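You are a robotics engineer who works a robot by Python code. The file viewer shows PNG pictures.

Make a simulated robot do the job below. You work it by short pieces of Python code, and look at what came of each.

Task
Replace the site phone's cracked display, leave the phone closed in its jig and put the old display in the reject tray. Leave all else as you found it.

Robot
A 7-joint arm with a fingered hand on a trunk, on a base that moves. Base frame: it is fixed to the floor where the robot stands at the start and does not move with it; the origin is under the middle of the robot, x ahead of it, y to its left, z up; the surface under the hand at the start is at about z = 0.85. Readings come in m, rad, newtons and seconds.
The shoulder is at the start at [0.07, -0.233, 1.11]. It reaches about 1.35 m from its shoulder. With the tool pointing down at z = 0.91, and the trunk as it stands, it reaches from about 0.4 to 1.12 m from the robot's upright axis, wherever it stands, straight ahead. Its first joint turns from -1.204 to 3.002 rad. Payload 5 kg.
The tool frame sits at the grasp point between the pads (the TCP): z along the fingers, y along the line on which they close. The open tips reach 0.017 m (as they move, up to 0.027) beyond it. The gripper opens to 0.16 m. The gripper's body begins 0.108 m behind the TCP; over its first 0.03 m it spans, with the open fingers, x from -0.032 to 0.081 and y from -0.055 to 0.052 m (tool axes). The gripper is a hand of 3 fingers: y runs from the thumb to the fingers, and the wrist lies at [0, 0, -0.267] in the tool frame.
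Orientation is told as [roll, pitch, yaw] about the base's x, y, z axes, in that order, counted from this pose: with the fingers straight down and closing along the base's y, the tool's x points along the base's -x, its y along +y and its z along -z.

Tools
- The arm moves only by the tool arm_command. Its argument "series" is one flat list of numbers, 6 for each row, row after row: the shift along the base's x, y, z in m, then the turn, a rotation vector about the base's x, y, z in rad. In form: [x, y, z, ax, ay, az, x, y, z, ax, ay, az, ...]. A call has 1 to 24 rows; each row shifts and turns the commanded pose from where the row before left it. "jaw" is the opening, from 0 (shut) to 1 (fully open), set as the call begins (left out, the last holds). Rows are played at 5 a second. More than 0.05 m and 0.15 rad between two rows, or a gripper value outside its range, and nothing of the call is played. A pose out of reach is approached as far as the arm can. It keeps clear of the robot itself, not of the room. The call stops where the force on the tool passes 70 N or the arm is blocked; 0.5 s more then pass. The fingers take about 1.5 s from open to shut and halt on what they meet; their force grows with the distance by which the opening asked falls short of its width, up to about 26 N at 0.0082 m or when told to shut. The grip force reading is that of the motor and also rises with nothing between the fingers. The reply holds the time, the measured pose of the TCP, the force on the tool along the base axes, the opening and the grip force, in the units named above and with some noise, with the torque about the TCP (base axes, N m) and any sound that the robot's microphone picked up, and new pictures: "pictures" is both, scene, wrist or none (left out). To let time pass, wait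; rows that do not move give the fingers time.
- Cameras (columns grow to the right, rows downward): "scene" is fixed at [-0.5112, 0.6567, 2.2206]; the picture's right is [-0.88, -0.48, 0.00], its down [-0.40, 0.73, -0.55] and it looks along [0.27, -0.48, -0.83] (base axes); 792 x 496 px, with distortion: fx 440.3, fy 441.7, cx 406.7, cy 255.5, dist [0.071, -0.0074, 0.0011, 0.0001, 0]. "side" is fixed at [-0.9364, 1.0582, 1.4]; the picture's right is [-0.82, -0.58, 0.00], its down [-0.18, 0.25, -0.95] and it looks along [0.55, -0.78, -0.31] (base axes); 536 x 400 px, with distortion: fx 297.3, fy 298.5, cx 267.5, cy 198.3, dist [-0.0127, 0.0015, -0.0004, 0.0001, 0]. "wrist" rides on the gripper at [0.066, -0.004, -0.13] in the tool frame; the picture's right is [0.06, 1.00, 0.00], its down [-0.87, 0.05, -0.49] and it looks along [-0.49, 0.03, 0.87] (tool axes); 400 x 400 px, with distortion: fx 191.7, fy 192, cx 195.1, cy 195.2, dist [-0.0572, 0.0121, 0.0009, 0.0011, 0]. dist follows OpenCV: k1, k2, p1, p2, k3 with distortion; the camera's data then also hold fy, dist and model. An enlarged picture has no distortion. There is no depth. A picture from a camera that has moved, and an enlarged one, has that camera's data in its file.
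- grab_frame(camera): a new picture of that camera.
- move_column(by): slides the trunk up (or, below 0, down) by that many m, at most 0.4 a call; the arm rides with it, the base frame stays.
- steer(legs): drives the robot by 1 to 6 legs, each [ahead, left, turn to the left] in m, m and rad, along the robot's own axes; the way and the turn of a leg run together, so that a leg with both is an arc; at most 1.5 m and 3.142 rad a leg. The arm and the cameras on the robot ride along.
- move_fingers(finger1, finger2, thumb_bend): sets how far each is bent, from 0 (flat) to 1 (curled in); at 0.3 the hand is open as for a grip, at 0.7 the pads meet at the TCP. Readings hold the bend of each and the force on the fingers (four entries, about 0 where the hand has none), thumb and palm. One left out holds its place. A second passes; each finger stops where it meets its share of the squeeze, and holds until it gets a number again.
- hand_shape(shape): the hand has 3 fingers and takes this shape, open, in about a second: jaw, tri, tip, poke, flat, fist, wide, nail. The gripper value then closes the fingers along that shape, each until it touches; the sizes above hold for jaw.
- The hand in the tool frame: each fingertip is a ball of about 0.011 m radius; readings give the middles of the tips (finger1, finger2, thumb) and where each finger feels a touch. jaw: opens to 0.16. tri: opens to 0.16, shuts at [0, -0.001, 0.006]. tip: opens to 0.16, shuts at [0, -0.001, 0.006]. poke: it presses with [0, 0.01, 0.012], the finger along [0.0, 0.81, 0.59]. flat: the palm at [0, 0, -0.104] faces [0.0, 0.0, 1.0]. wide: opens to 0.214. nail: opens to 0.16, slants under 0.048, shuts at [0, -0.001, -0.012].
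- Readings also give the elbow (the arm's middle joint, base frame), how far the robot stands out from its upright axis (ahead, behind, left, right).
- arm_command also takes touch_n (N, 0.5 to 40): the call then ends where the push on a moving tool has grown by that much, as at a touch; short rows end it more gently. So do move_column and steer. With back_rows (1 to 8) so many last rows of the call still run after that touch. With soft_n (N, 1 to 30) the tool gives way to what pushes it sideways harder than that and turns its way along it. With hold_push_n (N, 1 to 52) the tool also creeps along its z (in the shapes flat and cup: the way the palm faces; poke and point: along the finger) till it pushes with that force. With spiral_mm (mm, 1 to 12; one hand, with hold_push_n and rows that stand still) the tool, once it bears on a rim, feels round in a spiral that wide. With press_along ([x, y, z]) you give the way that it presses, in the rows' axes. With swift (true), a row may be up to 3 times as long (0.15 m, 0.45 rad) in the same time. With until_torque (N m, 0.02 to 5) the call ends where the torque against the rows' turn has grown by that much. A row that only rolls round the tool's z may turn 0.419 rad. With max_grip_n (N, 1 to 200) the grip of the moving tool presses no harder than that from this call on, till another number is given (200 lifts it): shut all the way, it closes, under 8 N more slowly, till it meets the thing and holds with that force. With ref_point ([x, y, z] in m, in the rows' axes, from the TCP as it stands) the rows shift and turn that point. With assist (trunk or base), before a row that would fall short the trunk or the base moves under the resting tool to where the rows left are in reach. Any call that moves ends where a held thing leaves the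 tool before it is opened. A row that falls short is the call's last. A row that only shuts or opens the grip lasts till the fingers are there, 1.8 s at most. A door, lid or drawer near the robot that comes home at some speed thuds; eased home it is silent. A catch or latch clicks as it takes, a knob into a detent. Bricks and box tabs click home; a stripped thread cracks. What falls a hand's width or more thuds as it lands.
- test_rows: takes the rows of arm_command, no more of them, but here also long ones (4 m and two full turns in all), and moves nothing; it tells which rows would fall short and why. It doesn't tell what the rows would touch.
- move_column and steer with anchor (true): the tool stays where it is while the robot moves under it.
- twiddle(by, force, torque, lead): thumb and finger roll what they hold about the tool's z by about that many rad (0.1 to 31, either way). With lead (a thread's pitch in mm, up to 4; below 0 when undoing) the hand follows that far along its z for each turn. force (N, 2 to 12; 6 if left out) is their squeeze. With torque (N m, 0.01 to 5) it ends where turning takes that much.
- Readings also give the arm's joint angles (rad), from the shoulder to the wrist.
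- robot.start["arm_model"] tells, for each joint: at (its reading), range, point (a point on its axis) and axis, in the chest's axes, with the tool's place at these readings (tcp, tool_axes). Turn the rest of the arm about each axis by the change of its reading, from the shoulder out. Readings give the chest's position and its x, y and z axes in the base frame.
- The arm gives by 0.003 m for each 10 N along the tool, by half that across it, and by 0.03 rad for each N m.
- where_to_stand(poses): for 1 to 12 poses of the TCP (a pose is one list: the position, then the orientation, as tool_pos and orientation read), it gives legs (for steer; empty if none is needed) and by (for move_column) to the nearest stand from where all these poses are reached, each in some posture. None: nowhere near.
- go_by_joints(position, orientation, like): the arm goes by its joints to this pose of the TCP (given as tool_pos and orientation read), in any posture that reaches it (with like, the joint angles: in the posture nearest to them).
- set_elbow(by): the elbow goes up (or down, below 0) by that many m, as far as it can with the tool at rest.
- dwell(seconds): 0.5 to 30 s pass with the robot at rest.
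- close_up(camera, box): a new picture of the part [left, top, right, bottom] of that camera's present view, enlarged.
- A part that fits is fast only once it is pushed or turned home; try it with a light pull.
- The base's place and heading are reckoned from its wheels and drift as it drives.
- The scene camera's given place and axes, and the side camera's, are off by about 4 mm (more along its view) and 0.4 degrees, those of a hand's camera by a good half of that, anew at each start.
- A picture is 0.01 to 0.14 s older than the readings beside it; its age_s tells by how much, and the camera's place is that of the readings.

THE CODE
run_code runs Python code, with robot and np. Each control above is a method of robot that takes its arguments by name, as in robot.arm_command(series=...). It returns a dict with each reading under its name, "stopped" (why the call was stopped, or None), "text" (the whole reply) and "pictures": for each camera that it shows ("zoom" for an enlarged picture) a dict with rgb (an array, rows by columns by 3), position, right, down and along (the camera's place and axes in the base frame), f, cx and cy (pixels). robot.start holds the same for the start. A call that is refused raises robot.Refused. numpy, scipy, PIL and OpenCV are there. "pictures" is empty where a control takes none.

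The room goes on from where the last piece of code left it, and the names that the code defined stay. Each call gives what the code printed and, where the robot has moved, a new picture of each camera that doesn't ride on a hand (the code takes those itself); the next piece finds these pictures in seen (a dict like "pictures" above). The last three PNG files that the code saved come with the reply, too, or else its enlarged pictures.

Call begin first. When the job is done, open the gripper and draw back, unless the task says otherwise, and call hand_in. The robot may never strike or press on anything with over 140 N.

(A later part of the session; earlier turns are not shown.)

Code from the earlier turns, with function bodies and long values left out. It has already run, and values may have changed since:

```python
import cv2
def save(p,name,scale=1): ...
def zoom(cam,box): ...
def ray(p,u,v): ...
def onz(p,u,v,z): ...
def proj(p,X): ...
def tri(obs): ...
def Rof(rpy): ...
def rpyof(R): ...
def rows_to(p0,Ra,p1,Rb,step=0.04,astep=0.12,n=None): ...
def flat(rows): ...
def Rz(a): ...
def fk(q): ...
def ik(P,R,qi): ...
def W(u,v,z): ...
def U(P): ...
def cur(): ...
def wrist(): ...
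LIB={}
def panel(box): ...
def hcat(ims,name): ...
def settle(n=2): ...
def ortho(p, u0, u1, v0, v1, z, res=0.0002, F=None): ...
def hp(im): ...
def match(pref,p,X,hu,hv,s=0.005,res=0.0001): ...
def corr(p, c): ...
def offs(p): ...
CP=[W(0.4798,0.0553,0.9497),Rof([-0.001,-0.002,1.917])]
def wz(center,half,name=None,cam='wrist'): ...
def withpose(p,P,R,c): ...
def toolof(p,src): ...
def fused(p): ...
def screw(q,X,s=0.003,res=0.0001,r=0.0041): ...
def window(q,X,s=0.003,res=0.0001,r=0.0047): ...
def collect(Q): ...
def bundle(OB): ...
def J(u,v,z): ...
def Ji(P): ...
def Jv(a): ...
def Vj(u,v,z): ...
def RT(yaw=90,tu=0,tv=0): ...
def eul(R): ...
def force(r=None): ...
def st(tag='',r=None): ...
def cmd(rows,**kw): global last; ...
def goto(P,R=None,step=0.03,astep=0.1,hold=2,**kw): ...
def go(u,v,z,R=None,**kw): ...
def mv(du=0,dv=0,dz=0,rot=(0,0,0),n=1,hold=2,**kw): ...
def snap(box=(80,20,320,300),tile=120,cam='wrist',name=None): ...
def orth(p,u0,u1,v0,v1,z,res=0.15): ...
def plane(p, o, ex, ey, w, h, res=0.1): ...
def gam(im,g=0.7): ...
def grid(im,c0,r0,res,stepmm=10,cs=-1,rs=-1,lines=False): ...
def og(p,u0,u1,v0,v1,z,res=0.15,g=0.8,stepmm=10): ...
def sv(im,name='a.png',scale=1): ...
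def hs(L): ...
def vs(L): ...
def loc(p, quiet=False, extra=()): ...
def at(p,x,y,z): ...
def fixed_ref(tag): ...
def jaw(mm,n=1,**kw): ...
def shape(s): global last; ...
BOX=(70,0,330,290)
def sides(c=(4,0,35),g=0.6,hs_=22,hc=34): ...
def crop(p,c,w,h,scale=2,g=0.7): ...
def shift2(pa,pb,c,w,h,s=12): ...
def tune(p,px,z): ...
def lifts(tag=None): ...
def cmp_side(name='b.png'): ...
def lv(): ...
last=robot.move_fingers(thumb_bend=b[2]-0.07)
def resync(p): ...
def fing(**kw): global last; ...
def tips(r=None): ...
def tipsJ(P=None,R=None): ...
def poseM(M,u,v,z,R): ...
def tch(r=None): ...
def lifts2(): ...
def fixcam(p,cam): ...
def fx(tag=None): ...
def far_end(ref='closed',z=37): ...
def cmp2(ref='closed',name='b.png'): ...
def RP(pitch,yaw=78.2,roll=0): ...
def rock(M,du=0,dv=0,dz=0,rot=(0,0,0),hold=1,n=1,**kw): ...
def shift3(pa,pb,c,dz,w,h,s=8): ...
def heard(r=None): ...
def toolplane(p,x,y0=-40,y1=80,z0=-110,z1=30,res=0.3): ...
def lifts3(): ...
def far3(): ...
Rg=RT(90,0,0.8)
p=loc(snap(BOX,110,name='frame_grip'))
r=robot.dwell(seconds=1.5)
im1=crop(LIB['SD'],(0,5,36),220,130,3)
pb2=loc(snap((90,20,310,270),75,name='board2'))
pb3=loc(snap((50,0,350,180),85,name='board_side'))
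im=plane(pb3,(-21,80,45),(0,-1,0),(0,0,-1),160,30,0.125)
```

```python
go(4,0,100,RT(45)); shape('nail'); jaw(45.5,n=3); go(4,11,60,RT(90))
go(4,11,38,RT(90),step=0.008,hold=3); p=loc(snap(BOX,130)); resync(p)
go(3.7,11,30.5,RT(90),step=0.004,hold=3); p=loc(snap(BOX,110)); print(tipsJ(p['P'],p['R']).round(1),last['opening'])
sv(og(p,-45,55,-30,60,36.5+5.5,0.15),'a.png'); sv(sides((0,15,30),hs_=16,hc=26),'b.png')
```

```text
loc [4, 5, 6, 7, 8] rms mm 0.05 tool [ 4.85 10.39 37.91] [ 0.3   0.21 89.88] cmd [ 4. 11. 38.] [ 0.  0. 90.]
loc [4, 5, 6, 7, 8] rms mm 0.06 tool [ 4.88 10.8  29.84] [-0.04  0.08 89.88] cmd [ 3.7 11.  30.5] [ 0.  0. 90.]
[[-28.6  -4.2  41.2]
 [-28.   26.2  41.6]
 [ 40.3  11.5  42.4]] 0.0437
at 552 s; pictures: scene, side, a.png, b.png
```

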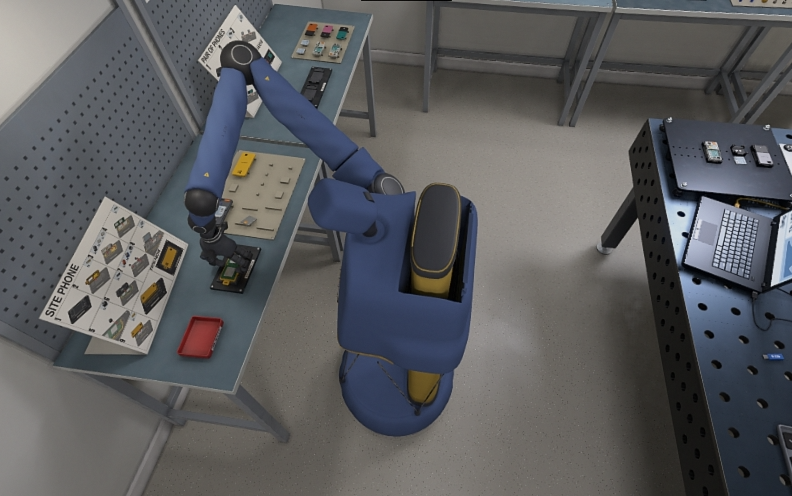

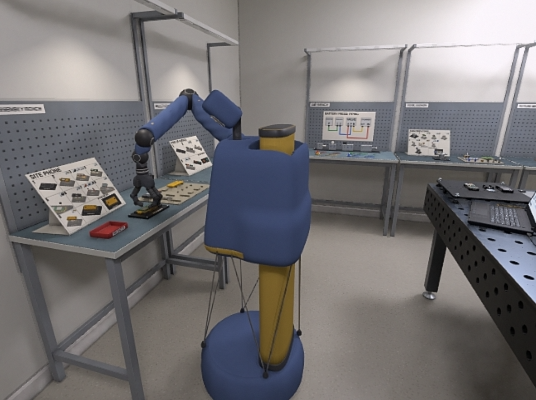

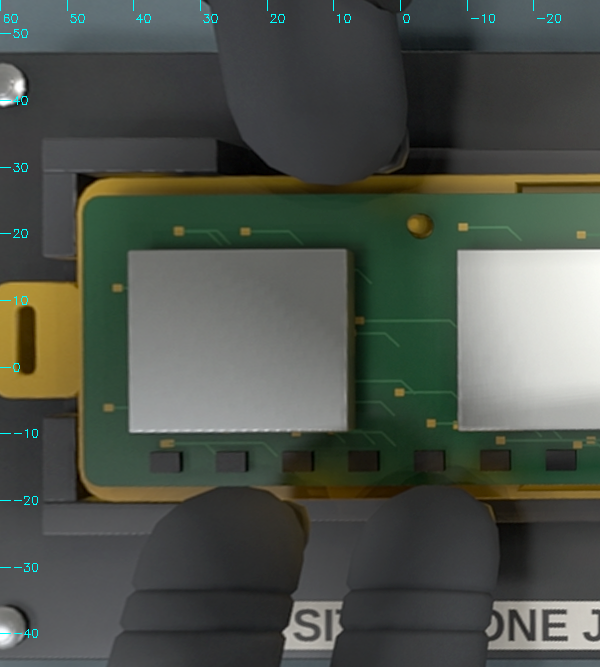

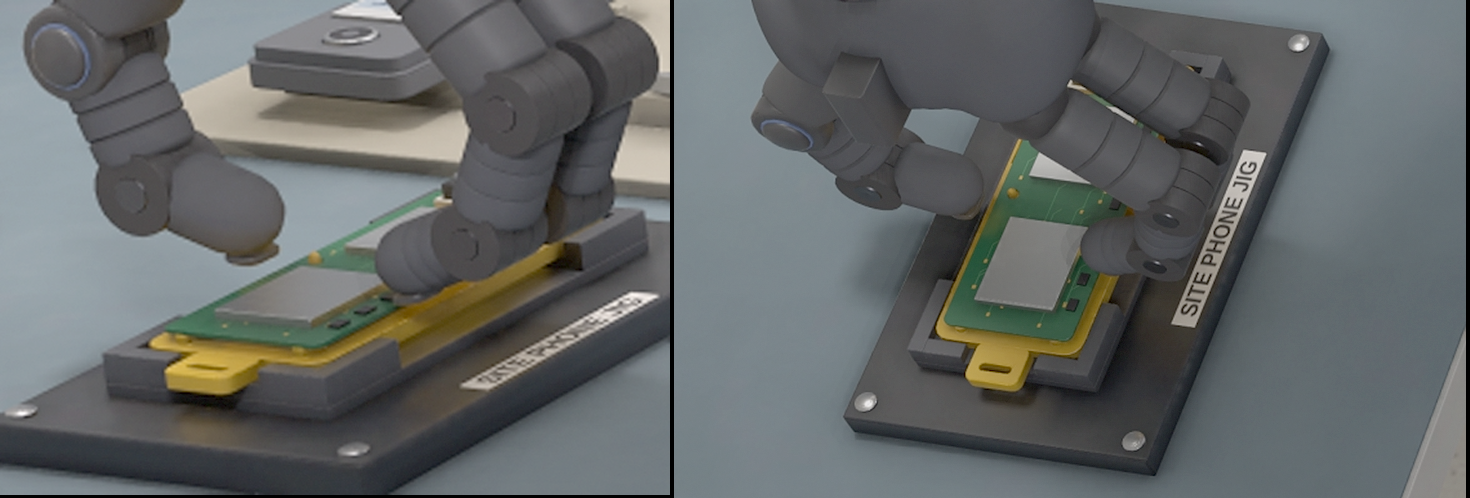

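```python
mv(du=-1.1,dz=5,hold=1); mv(dz=-5,n=2,hold=2); p=loc(snap(BOX,130))
mv(dz=-8,n=12,hold=0,touch_n=1.2); settle(2); st('touch'); print(tch())
p=loc(snap(BOX,110,name='board_pre')); print(tipsJ(p['P'],p['R']).round(1))
sv(sides((0,15,30),hs_=16,hc=26),'b.png')
```

```text
loc [4, 5, 6, 7, 8] rms mm 0.03 tool [ 3.34 10.31 30.77] [-0.04  0.11 89.89] cmd [ 2.6 11.  30.5] [ 0.  0. 90.]
touch cmd [ 1.8 10.7 23.4] meas [ 2.  10.7 23.4] [-0.1  0.2 89.9] F [-0.4  0.1  1.3] M [ 0.   -0.02  0.02] op 44.2 g 0.1 ff [0.1, 0.0, 0.0, 0.0, 1.4] | 
[None, None, [28.9, 11.5, 25.3]]
loc [4, 5, 6, 7, 8] rms mm 0.04 tool [ 3.08 10.79 23.05] [-0.1   0.12 89.89] cmd [ 1.85 10.68 23.4 ] [-0.06  0.17 89.94]
[[-30.4  -4.2  34.4]
 [-29.8  26.2  34.8]
 [ 37.4  10.8  36.5]]
at 557 s; pictures: scene, side, b.png
```

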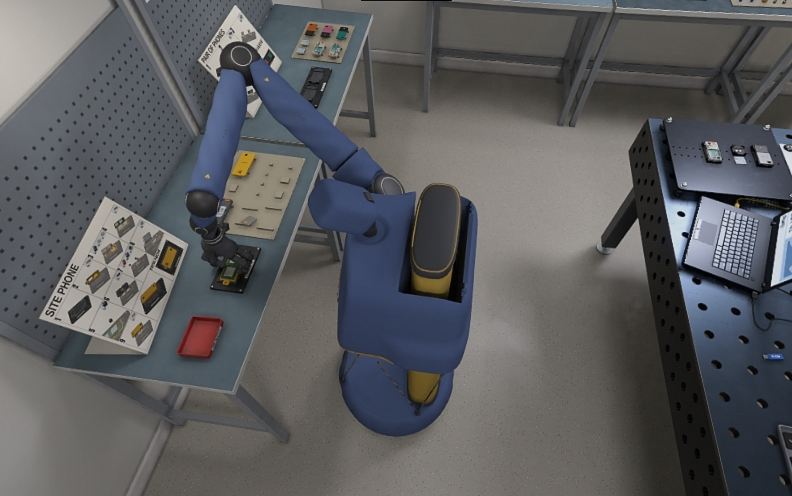

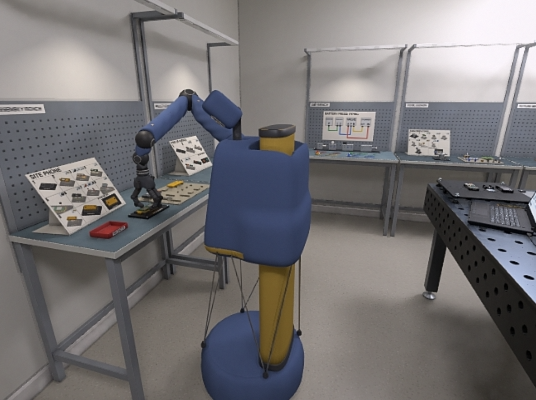

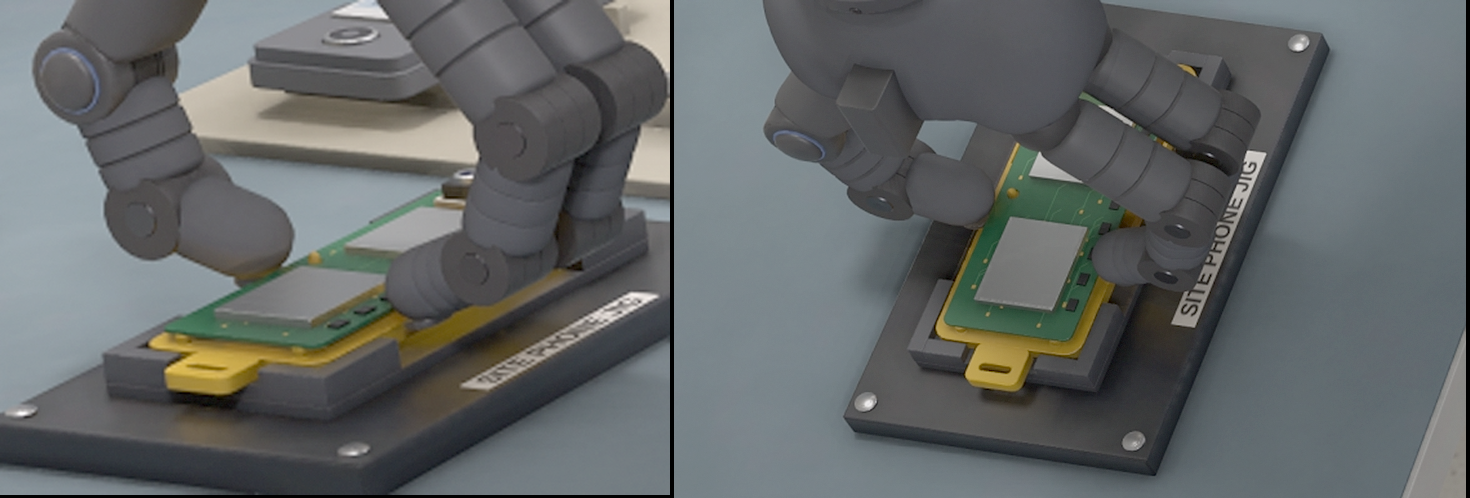

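```python
mv(dz=3.0,du=0.7,rot=(0,0.5,0),hold=2); p=loc(snap(BOX,130)); jaw(42.5,n=3); st(); print(tch())
mv(dz=-4,n=10,hold=0,touch_n=1.2); settle(2); st('touch'); print(tch())
p=loc(snap(BOX,110,name='board_pre')); print(tipsJ(p['P'],p['R']).round(1))
sv(sides((0,15,30),hs_=16,hc=26),'b.png')
```

```text
loc [4, 5, 6, 7, 8] rms mm 0.04 tool [ 3.85 10.8  25.95] [ 0.41  0.11 89.9 ] cmd [ 2.55 10.68 26.4 ] [ 0.44  0.17 89.94]
 cmd [ 2.5 10.7 26.4] meas [ 3.9  9.8 25.7] [ 0.5  0.1 89.9] F [-0.   0.1 -0.1] M [-0.04  0.01  0.  ] op 41.5 g 0.1 ff [0.1, 0.1, 0.1, 0.0, 0.0] | 
None
touch cmd [ 4.2 10.7 24.5] meas [ 4.3 10.7 24.4] [ 0.5  0.1 89.9] F [0.4 0.  0.8] M [ 0.03 -0.01  0.03] op 41.8 g 0.1 ff [0.5, 0.4, 0.1, 0.1, 0.2] | 
[[-22.0, -2.1, 25.2], [-21.3, 29.1, 25.9], None]
loc [4, 5, 6, 7, 8] rms mm 0.04 tool [ 4.05 10.71 23.9 ] [ 0.45  0.12 89.87] cmd [ 4.19 10.71 24.5 ] [ 0.46  0.11 89.88]
[[-27.9  -4.4  35.8]
 [-27.9  26.   36. ]
 [ 37.7  10.5  35.9]]
at 561 s; pictures: scene, side, b.png
```

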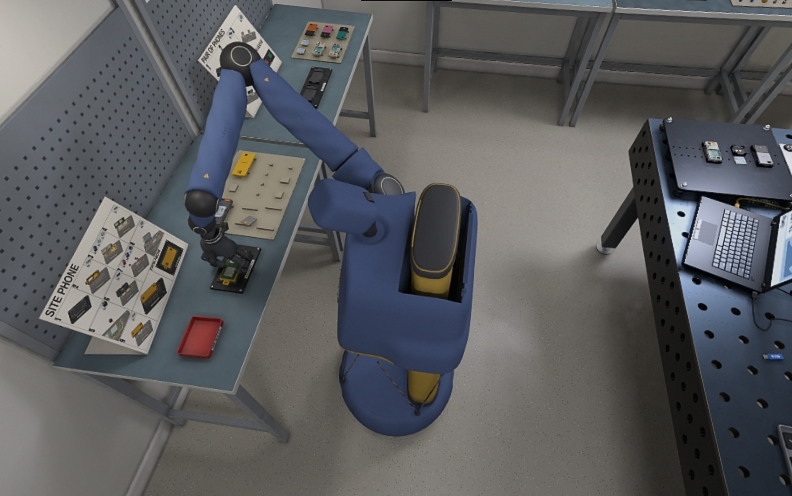

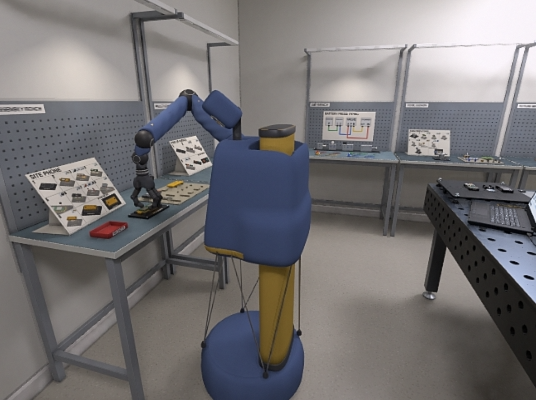

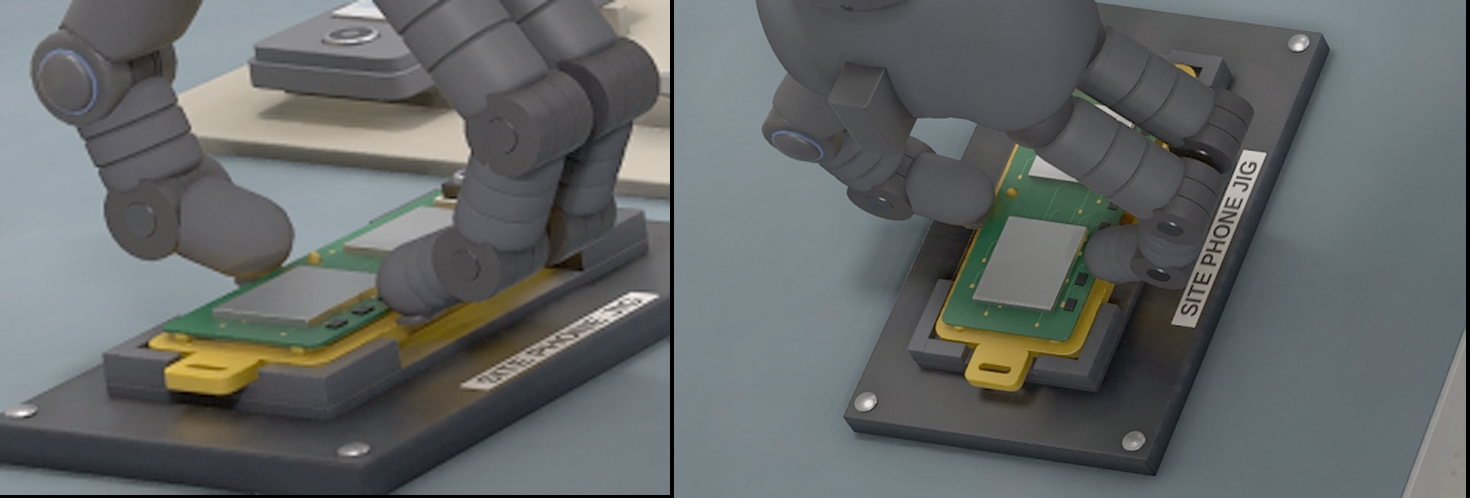

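```python
jaw(0,n=10,max_grip_n=6); settle(2); st('grip'); print(tch(),tips().round(1).tolist())
p=loc(snap(BOX,110,name='board_grip'))
def sidecrop(c=(0,5,32)): fx(); return crop(LIB['SD'],c,220,130,3)
i0=sidecrop()
mv(dz=3,n=3,hold=1); r=robot.dwell(seconds=1.5); print(force(r)); st(); print(tch()); i1=sidecrop()
sv(hs([i0,i1]),'b.png')
```

```text
grip cmd [ 4.2 10.7 24.5] meas [ 4.3 10.7 25. ] [ 0.5  0.1 90. ] F [0.5 0.  2.4] M [0.02 0.02 0.  ] op 37.4 g 5.7 ff [4.1, 3.5, 0.1, 0.0, 6.4] | 
[[-19.7, -4.1, 27.7], [-19.7, 23.0, 27.8], [28.4, 10.3, 28.8]] [[15.7, 29.2, -11.3], [-15.2, 29.2, -11.7], [-0.5, -29.3, -13.6]]
loc [4, 5, 6, 7, 8] rms mm 0.04 tool [ 4.03 10.74 24.49] [ 0.42  0.13 89.89] cmd [ 4.19 10.71 24.5 ] [ 0.46  0.11 89.88]
[ 0.0149  0.1643 -0.18  ]
 cmd [ 4.2 10.7 27.5] meas [ 3.2 10.4 27.4] [ 0.4  0.1 89.9] F [-1.  -0.5  0. ] M [ 0.04 -0.   -0.06] op 37.6 g 5.9 ff [4.1, 3.7, 0.0, 0.1, 6.2] | 
[[-21.0, -4.6, 30.3], [-20.9, 23.1, 30.7], [28.0, 9.7, 30.8]]
at 567 s; pictures: scene, side, b.png
```

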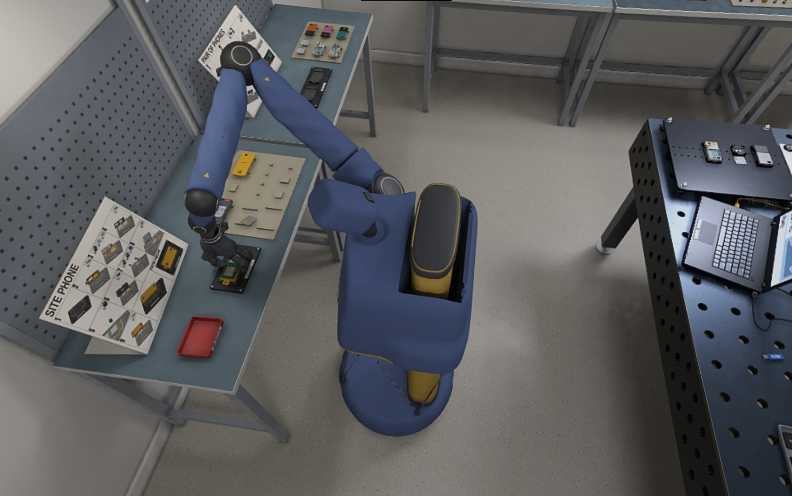

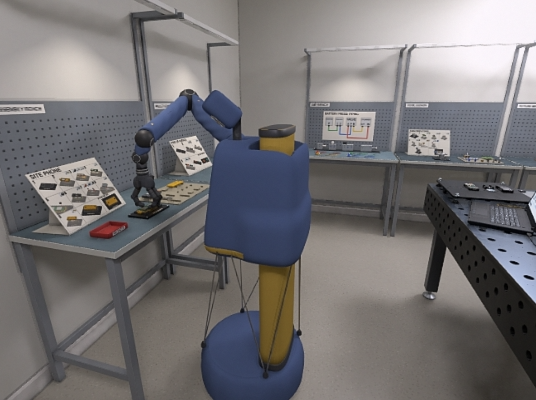

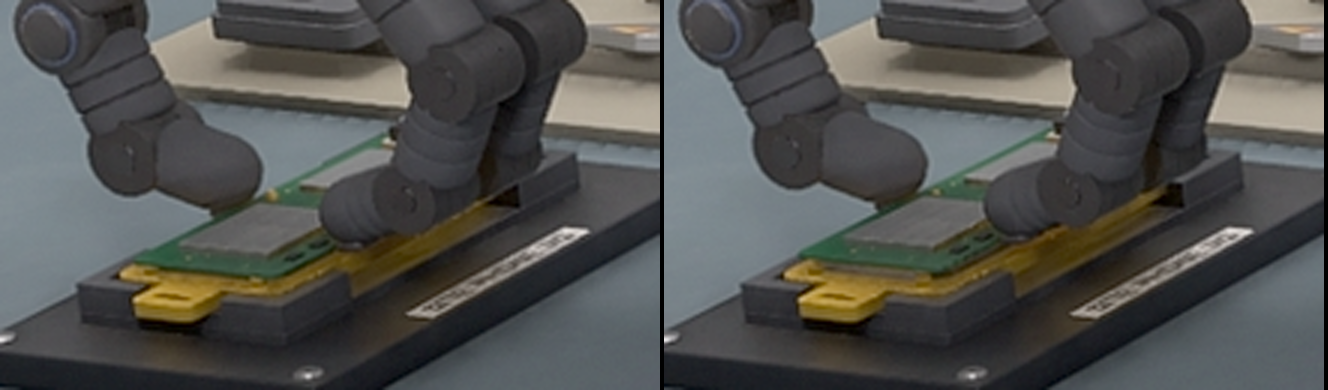

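```python
mv(dz=10,n=8,hold=2); st(); i0=sidecrop()
mv(dz=35,n=4); 
t=robot.test_rows(series=flat(rows_to(CP[0],CP[1],J(-46,-307,70),CP[1])+[[0,0,-0.028,0,0,0]]*2))['text']; print(t[:200])
if t.startswith('every'):
    go(-46,-307,70,step=0.02); go(-46,-307,23,step=0.01); st(); print(last['joint angles'])
    p=snap(BOX,130); sv(gam(p['rgb'],0.8),'a.png',0.7)
sv(vs([hs([i0,sidecrop()]),sides((-46,-318,20))]),'b.png')
```

```text
cmd [ 4.2 10.7 37.5] meas [ 4.2 11.8 36.5] [ 0.5  0.1 89.9] F [-0.3  0.  -0.4] M [-0.03 -0.01 -0.01] op 37.6 g 5.7 ff [4.2, 3.6, 0.0, 0.0, 6.2] | 
every row is in reach
fingertips at the last pose, as now bent (base frame): [[0.462, -0.114, 0.875], [0.452, -0.086, 0.875], [0.513, -0.081, 0.877]]
 cmd [ -46. -307.   23.] meas [ -45.  -306.8   23.5] [ 0.5  0.1 89.9] F [ 0.1  0.4 -0.7] M [-0.03 -0.01 -0.01] op 37.6 g 5.6 ff [3.6, 3.4, 0.0, 0.1, 6.7] | 
[2.447, 1.007, -2.337, 2.368, -1.285, 0.312, -0.33]
at 576 s; pictures: scene, side, a.png, b.png
```

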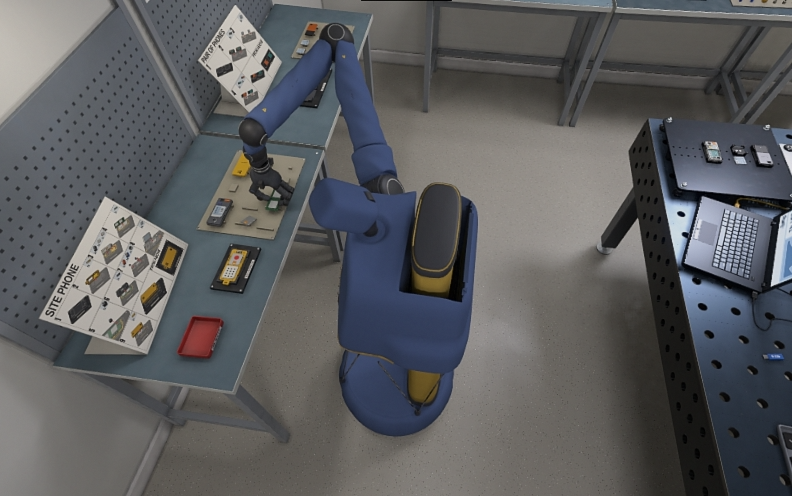

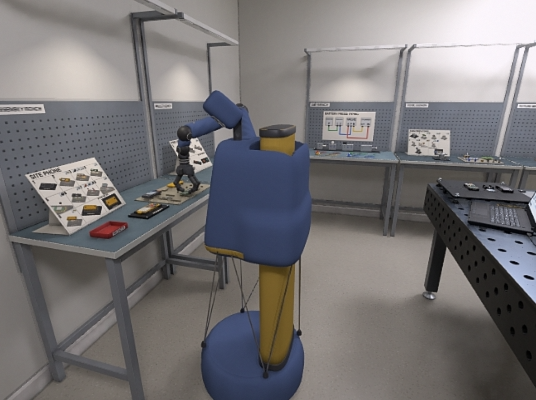

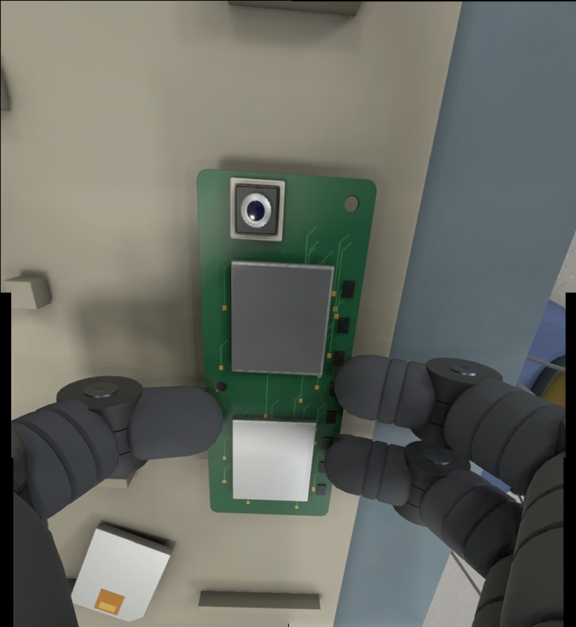

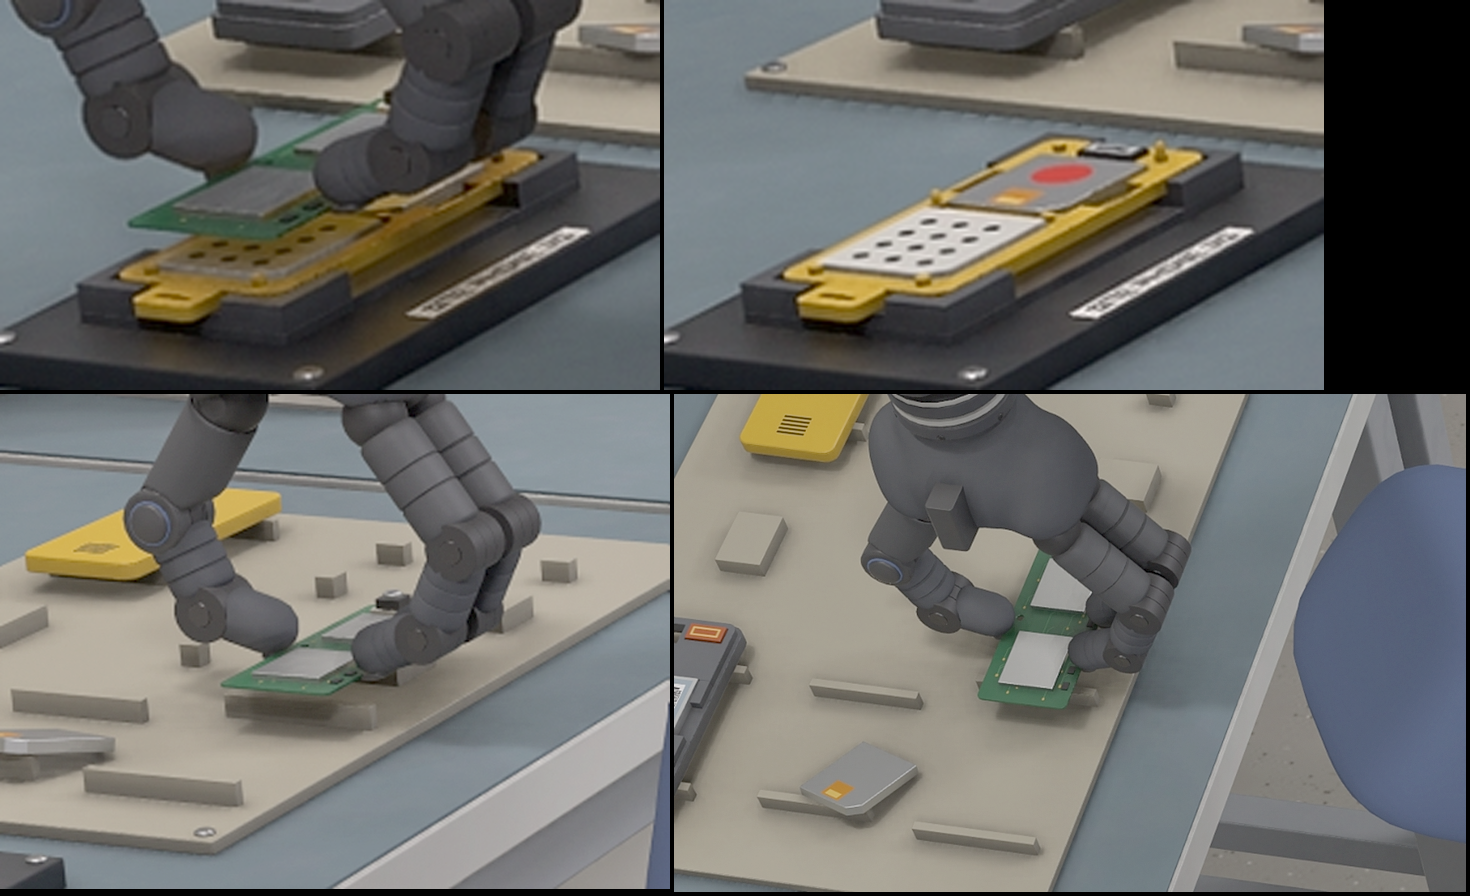

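```python
mv(dz=-14,n=20,hold=0,touch_n=1.2); settle(2); st('touch'); print(tch())
LIB['board_put']=snap(BOX,110); i0=sides((-46,-318,20))
jaw(47,n=4); st('open'); print(tch()); LIB['board_put2']=snap(BOX,110); mv(dz=6,n=3); st(); mv(dz=45,n=3); jaw(100)
go(-46,-290,70,RT(90),hold=3); pbr=snap((90,10,310,260),100,name='board_rest'); fx('disp')
go(4,30,70,RT(90),hold=3); pd1=loc(snap((90,0,310,250),75,name='disp1'))
go(4,-10,60,RT(90),hold=3); pd2=loc(snap((90,20,310,270),75,name='disp2'))
go(4,0,100,RT(45)); jaw(160); go(10,-10,75,RT(0,0,-35),hold=3); pd3=loc(snap((50,0,350,180),85,name='disp_side'))
sv(og(pd1,-35,45,-70,70,26.5,0.11),'a.png')
im=plane(pd3,(-16,70,45),(0,-1,0),(0,0,-1),140,30,0.11); sv(vs([grid(gam(im,0.6),70,45,0.11,5),cv2.resize(gam(pd3['rgb'][::-1,::-1],0.7),None,fx=0.9,fy=0.9)[60:520]]),'b.png')
sv(og(pbr,-85,-5,-390,-245,17.5,0.25),'c.png')
```

```text
touch cmd [ -46.5 -306.5   13. ] meas [ -46.5 -306.5   13. ] [ 0.5  0.1 89.9] F [-0.1  0.  -0.2] M [-0.02 -0.02  0.  ] op 37.6 g 5.9 ff [3.9, 3.6, 0.0, 0.0, 7.2] | 
[[-70.2, -321.5, 16.1], [-70.4, -294.4, 16.4], [-22.3, -305.8, 15.6]]
open cmd [ -46.5 -306.5   13. ] meas [ -46.5 -306.5   13.1] [ 0.5  0.1 89.9] F [-0.   0.1  0.2] M [-0.01 -0.02 -0.02] op 48.4 g 0.0 ff [0.0, 0.1, 0.0, 0.0, 0.1] | 
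None
 cmd [ -46.5 -306.5   19. ] meas [ -45.2 -306.    20. ] [ 0.4  0.1 89.9] F [-0.1  0.3  0.2] M [-0.01  0.01 -0.02] op 48.4 g 0.1 ff [0.1, 0.0, 0.1, 0.1, 0.0] | 
loc [3, 4, 5, 7, 8] rms mm 0.05 tool [ 4.82 30.46 70.2 ] [-0.19 -0.11 90.29] cmd [ 4. 30. 70.] [ 0.  0. 90.]
loc [3, 4, 5, 6, 7, 8] rms mm 0.05 tool [  4.21 -10.57  59.75] [-0.16 -0.16 90.31] cmd [  4. -10.  60.] [ 0.  0. 90.]
loc [3, 4, 5, 6, 8] rms mm 0.14 tool [11.27 -9.22 76.09] [ -0.38 -34.87   0.22] cmd [ 10. -10.  75.] [  0. -35.  -0.]
at 596 s; pictures: scene, side, a.png, b.png, c.png
```

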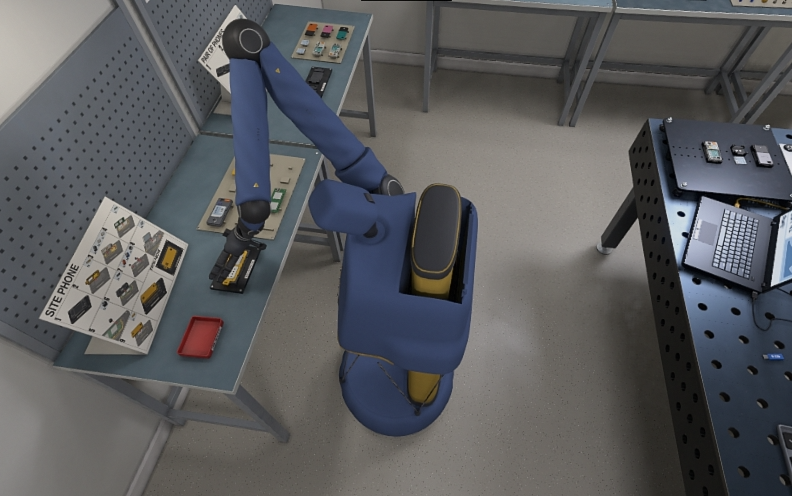

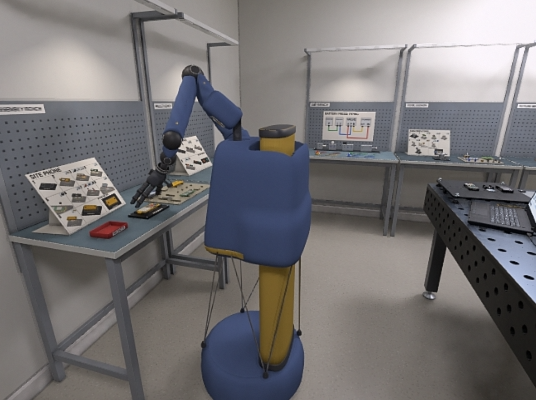

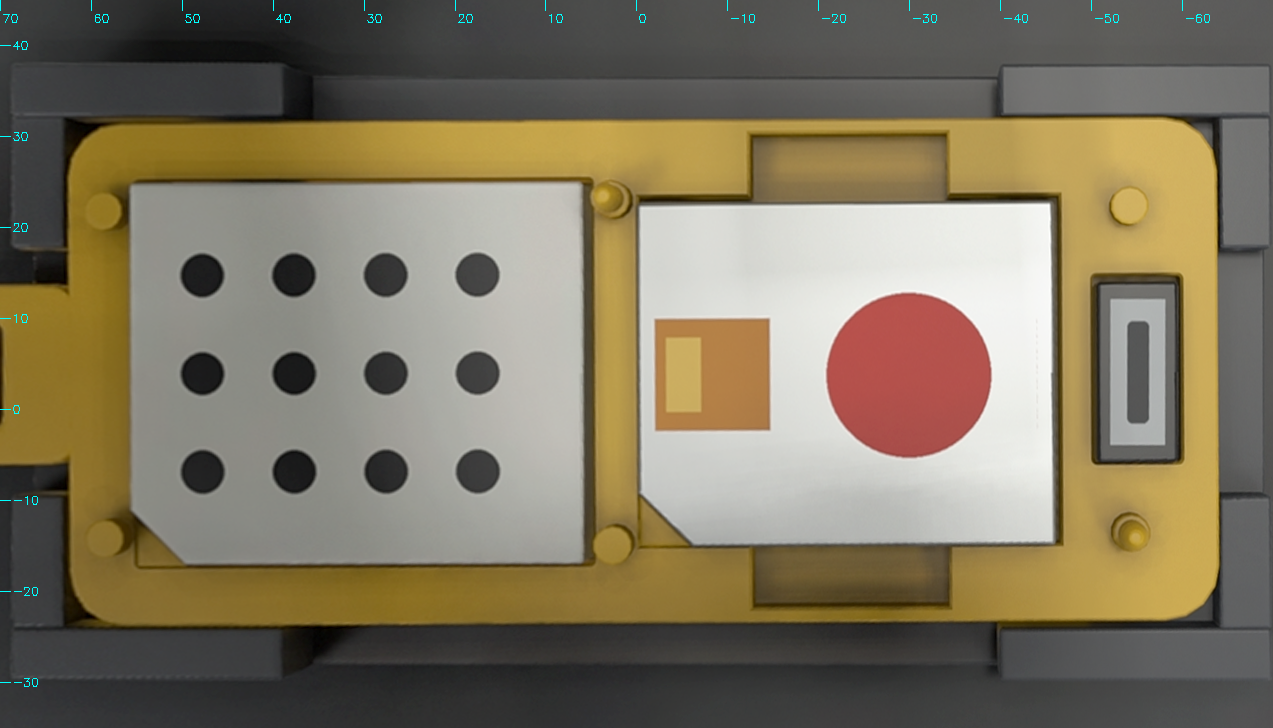

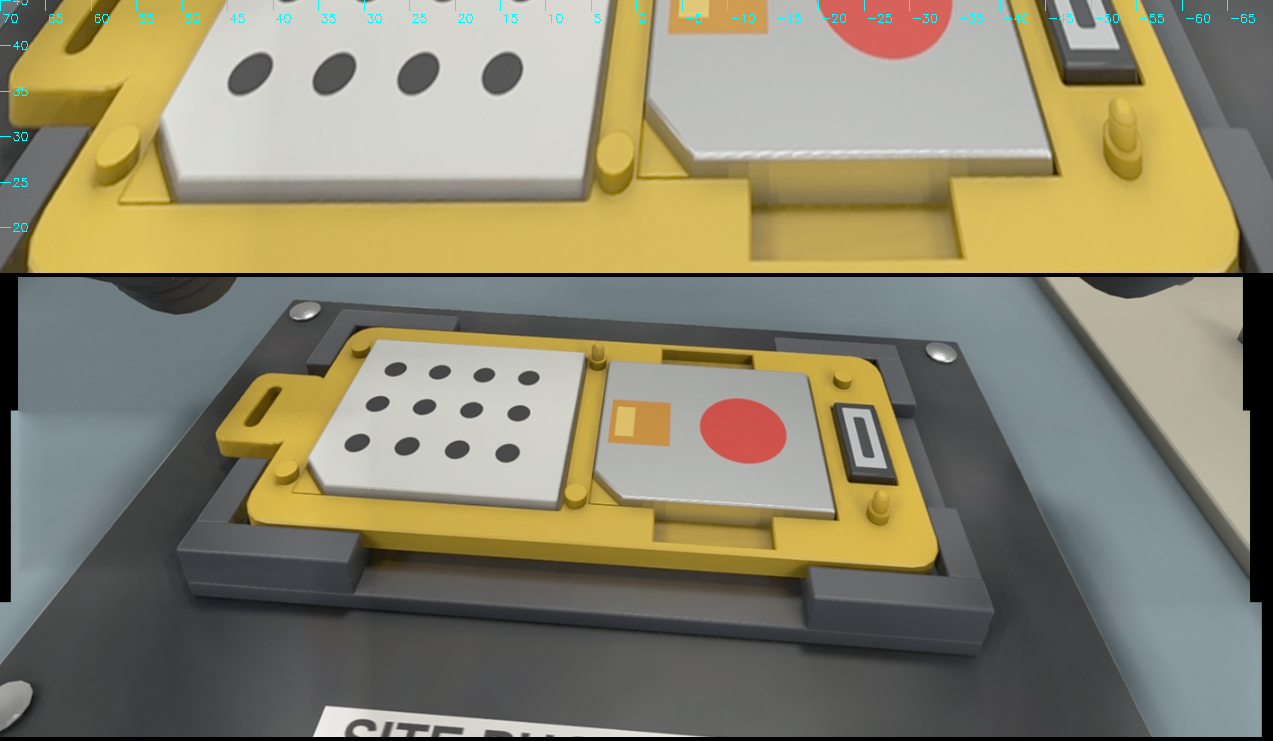

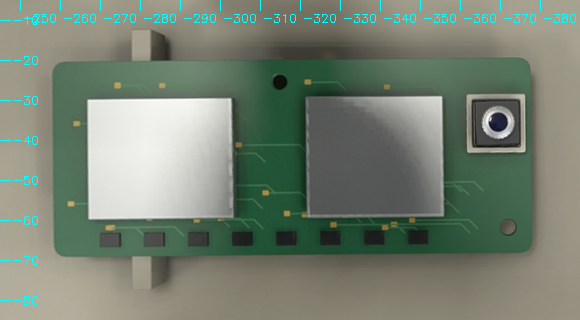

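```python
go(4,0,100,RT(45)); jaw(36,n=5); Rg=RT(90,0,0.4); go(4,-25,60,Rg)
go(4,-25,38,Rg,step=0.008,hold=3); p=loc(snap(BOX,130)); resync(p)
go(3.7,-25,30,Rg,step=0.004,hold=3); p=loc(snap(BOX,130)); print(tipsJ(p['P'],p['R']).round(1),last['opening'])
if abs(Ji(p['P'])[0]-3.8)<1.3:
    mv(dz=-8,n=16,hold=0,touch_n=1.2); settle(2); st('touch'); print(tch())
p=loc(snap(BOX,110,name='disp_pre')); sv(gam(p['rgb'],0.8),'a.png',0.8); sv(sides((0,-20,30),hs_=16,hc=26),'b.png')
```

```text
loc [5, 6, 7, 8] rms mm 0.04 tool [  4.25 -24.79  39.11] [ 0.35 -0.18 90.17] cmd [  4. -25.  38.] [ 0.4  0.  90. ]
loc [5, 6, 7, 8] rms mm 0.04 tool [  3.82 -25.4   29.74] [ 0.36 -0.18 90.16] cmd [  3.7 -25.   30. ] [ 0.4  0.  90. ]
[[-23.9 -39.8  40.7]
 [-24.9 -10.7  41.7]
 [ 33.4 -25.8  42.4]] 0.0363
touch cmd [  5.5 -25.1  23.9] meas [  5.5 -25.1  23.9] [ 0.4 -0.2 90.2] F [0.2 0.2 0.4] M [ 0.01 -0.01 -0.01] op 36.2 g 0.2 ff [0.4, 0.1, 0.1, 0.0, 0.1] | 
[[-16.1, -44.5, 24.9], None, None]
loc [5, 6, 7, 8] rms mm 0.01 tool [  4.74 -25.86  23.87] [ 0.36 -0.23 90.17] cmd [  5.47 -25.11  23.9 ] [ 0.4  -0.23 90.22]
at 611 s; pictures: scene, side, a.png, b.png
```

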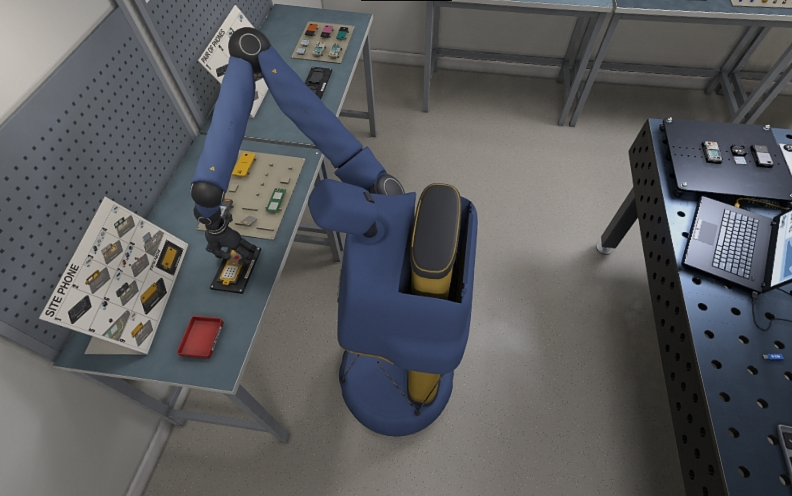

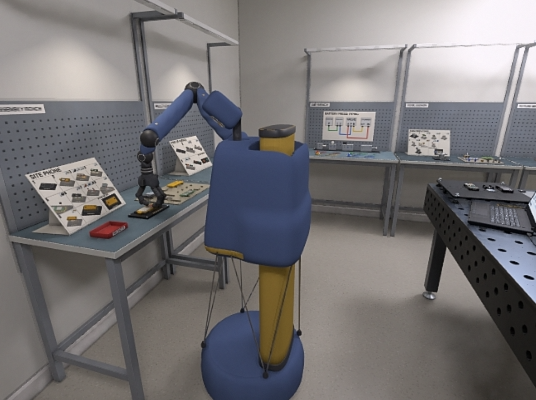

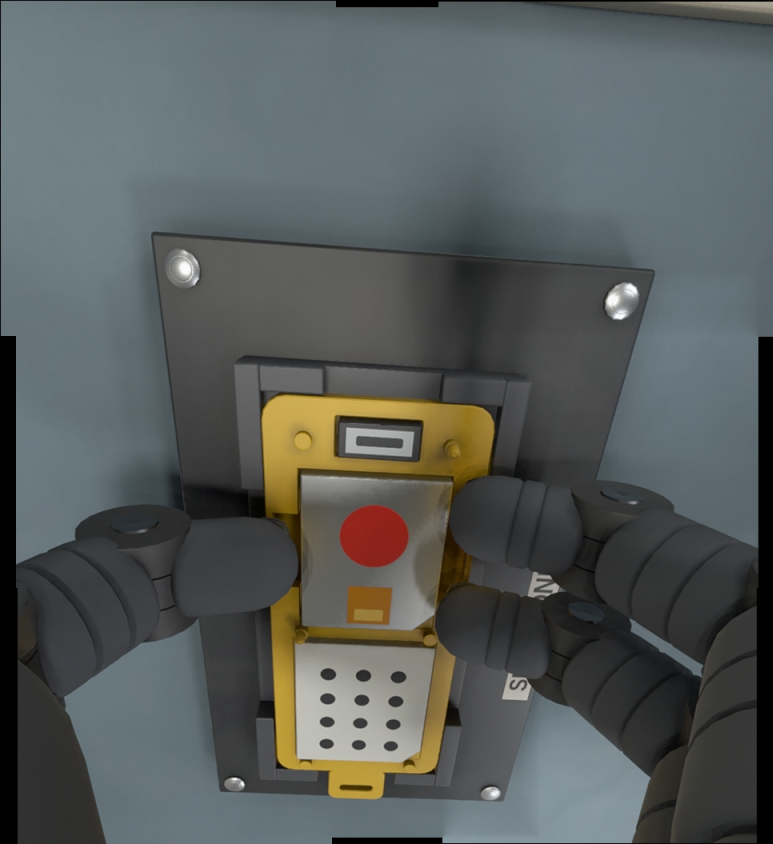

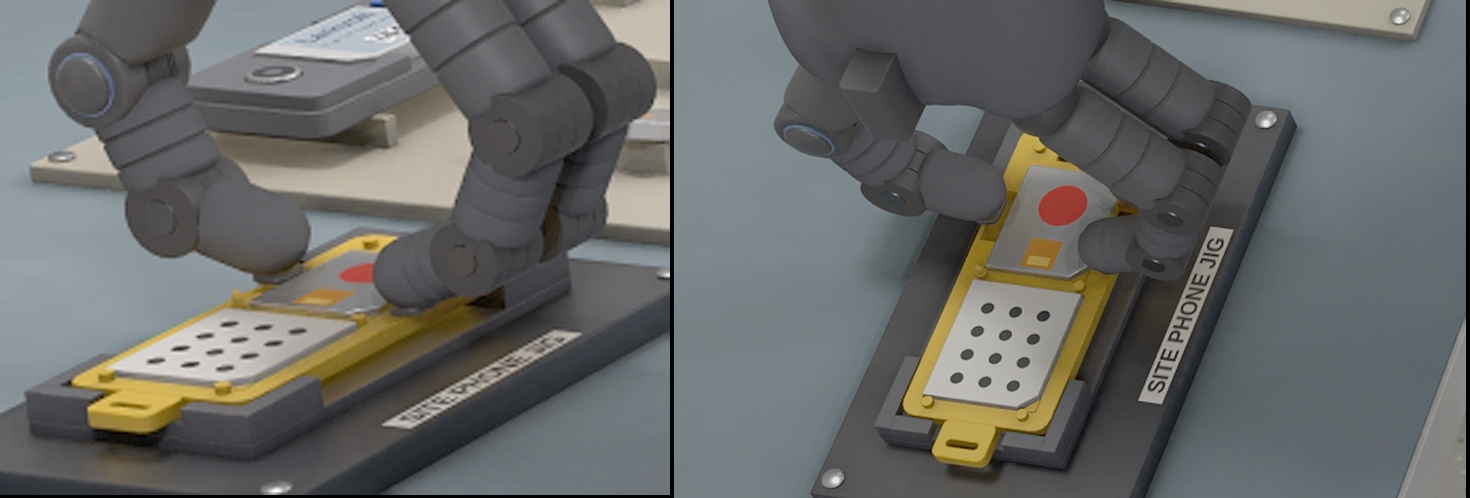

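```python
jaw(0,n=10,max_grip_n=5); settle(2); st('grip'); print(tch(),tips().round(1).tolist())
p=loc(snap(BOX,110,name='disp_grip')); i0=sidecrop()
mv(dz=4,n=4,hold=1); r=robot.dwell(seconds=1.5); print(force(r)); st(); print(tch()); i1=sidecrop()
sv(hs([i0,i1]),'b.png')
```

```text
grip cmd [  5.5 -25.1  23.9] meas [  5.4 -25.1  23.9] [ 0.4 -0.2 90.2] F [-0.3  0.2  0.2] M [ 0.01 -0.01 -0.01] op 29.6 g 4.9 ff [2.3, 2.0, 0.0, 0.0, 3.8] | 
[[-12.9, -39.1, 24.3], [-13.4, -9.7, 26.1], [24.9, -26.0, 25.6]] [[14.6, 25.4, -12.5], [-14.7, 24.7, -11.9], [-0.8, -27.2, -12.8]]
loc [5, 6, 7, 8] rms mm 0.04 tool [  4.65 -25.79  23.77] [ 0.34 -0.23 90.17] cmd [  5.47 -25.11  23.9 ] [ 0.4  -0.23 90.22]
[-0.0723  0.0358 -0.18  ]
 cmd [  5.5 -25.1  27.9] meas [  4.3 -25.8  29.1] [ 0.4 -0.3 90.2] F [ 0.2  0.3 -0.4] M [0.02 0.02 0.  ] op 29.6 g 5.1 ff [1.9, 2.0, 0.1, 0.0, 4.0] | 
[[-15.5, -39.6, 28.6], [-14.7, -11.0, 31.8], [23.3, -27.1, 31.0]]
at 616 s; pictures: scene, side, b.png
```

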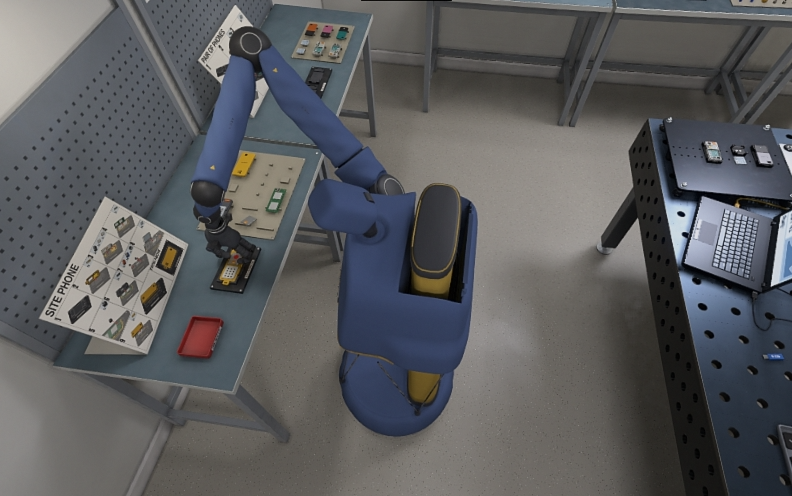

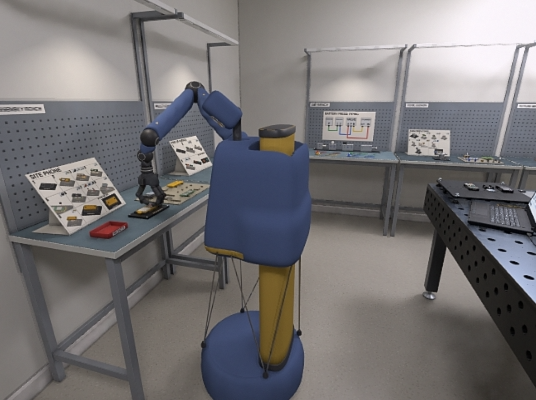

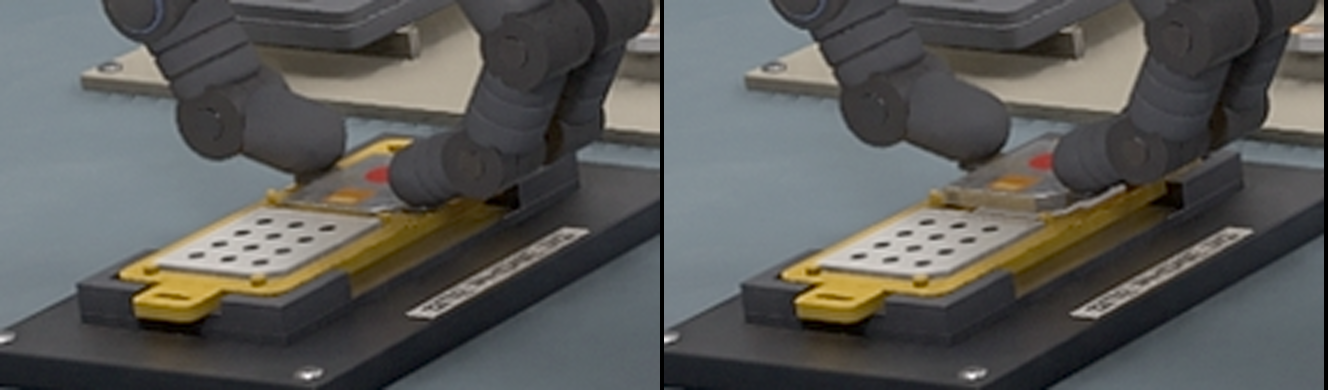

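```python
mv(dz=8,n=4); mv(dz=45,n=3); go(20,200,80,step=0.025,hold=3); st(); pa=snap((60,60,340,330),140,name='tray1')
fx('empty')
t=robot.test_rows(series=flat(rows_to(CP[0],CP[1],J(25,270,70),RT(90))+[[0,0,-0.03,0,0,0]]*2))['text']; print(t[:200])
go(20,290,80,step=0.025,hold=3); st(); pb=snap((60,0,340,280),140,name='tray2')
sv(hs([og(pa,-45,95,180,345,20,0.3),og(pb,-45,95,180,345,20,0.3)]),'a.png'); sv(sides((20,260,20),hs_=30,hc=40),'b.png')
```

```text
cmd [ 20. 200.  80.] meas [ 18.5 199.4  79.2] [ 0.4 -0.2 90.2] F [ 0.4  0.3 -0.2] M [-0.    0.02  0.01] op 29.3 g 4.9 ff [2.1, 1.9, 0.1, 0.0, 4.0] | 
every row is in reach
fingertips at the last pose, as now bent (base frame): [[0.342, 0.455, 0.872], [0.332, 0.483, 0.872], [0.386, 0.486, 0.873]]
 cmd [ 20. 290.  80.] meas [ 18.5 289.5  80.7] [ 0.4 -0.2 90.2] F [ 0.4  0.2 -0. ] M [-0.01  0.03  0.02] op 29.3 g 4.9 ff [2.0, 1.9, 0.0, 0.0, 4.0] |
at 623 s; pictures: scene, side, a.png, b.png
```

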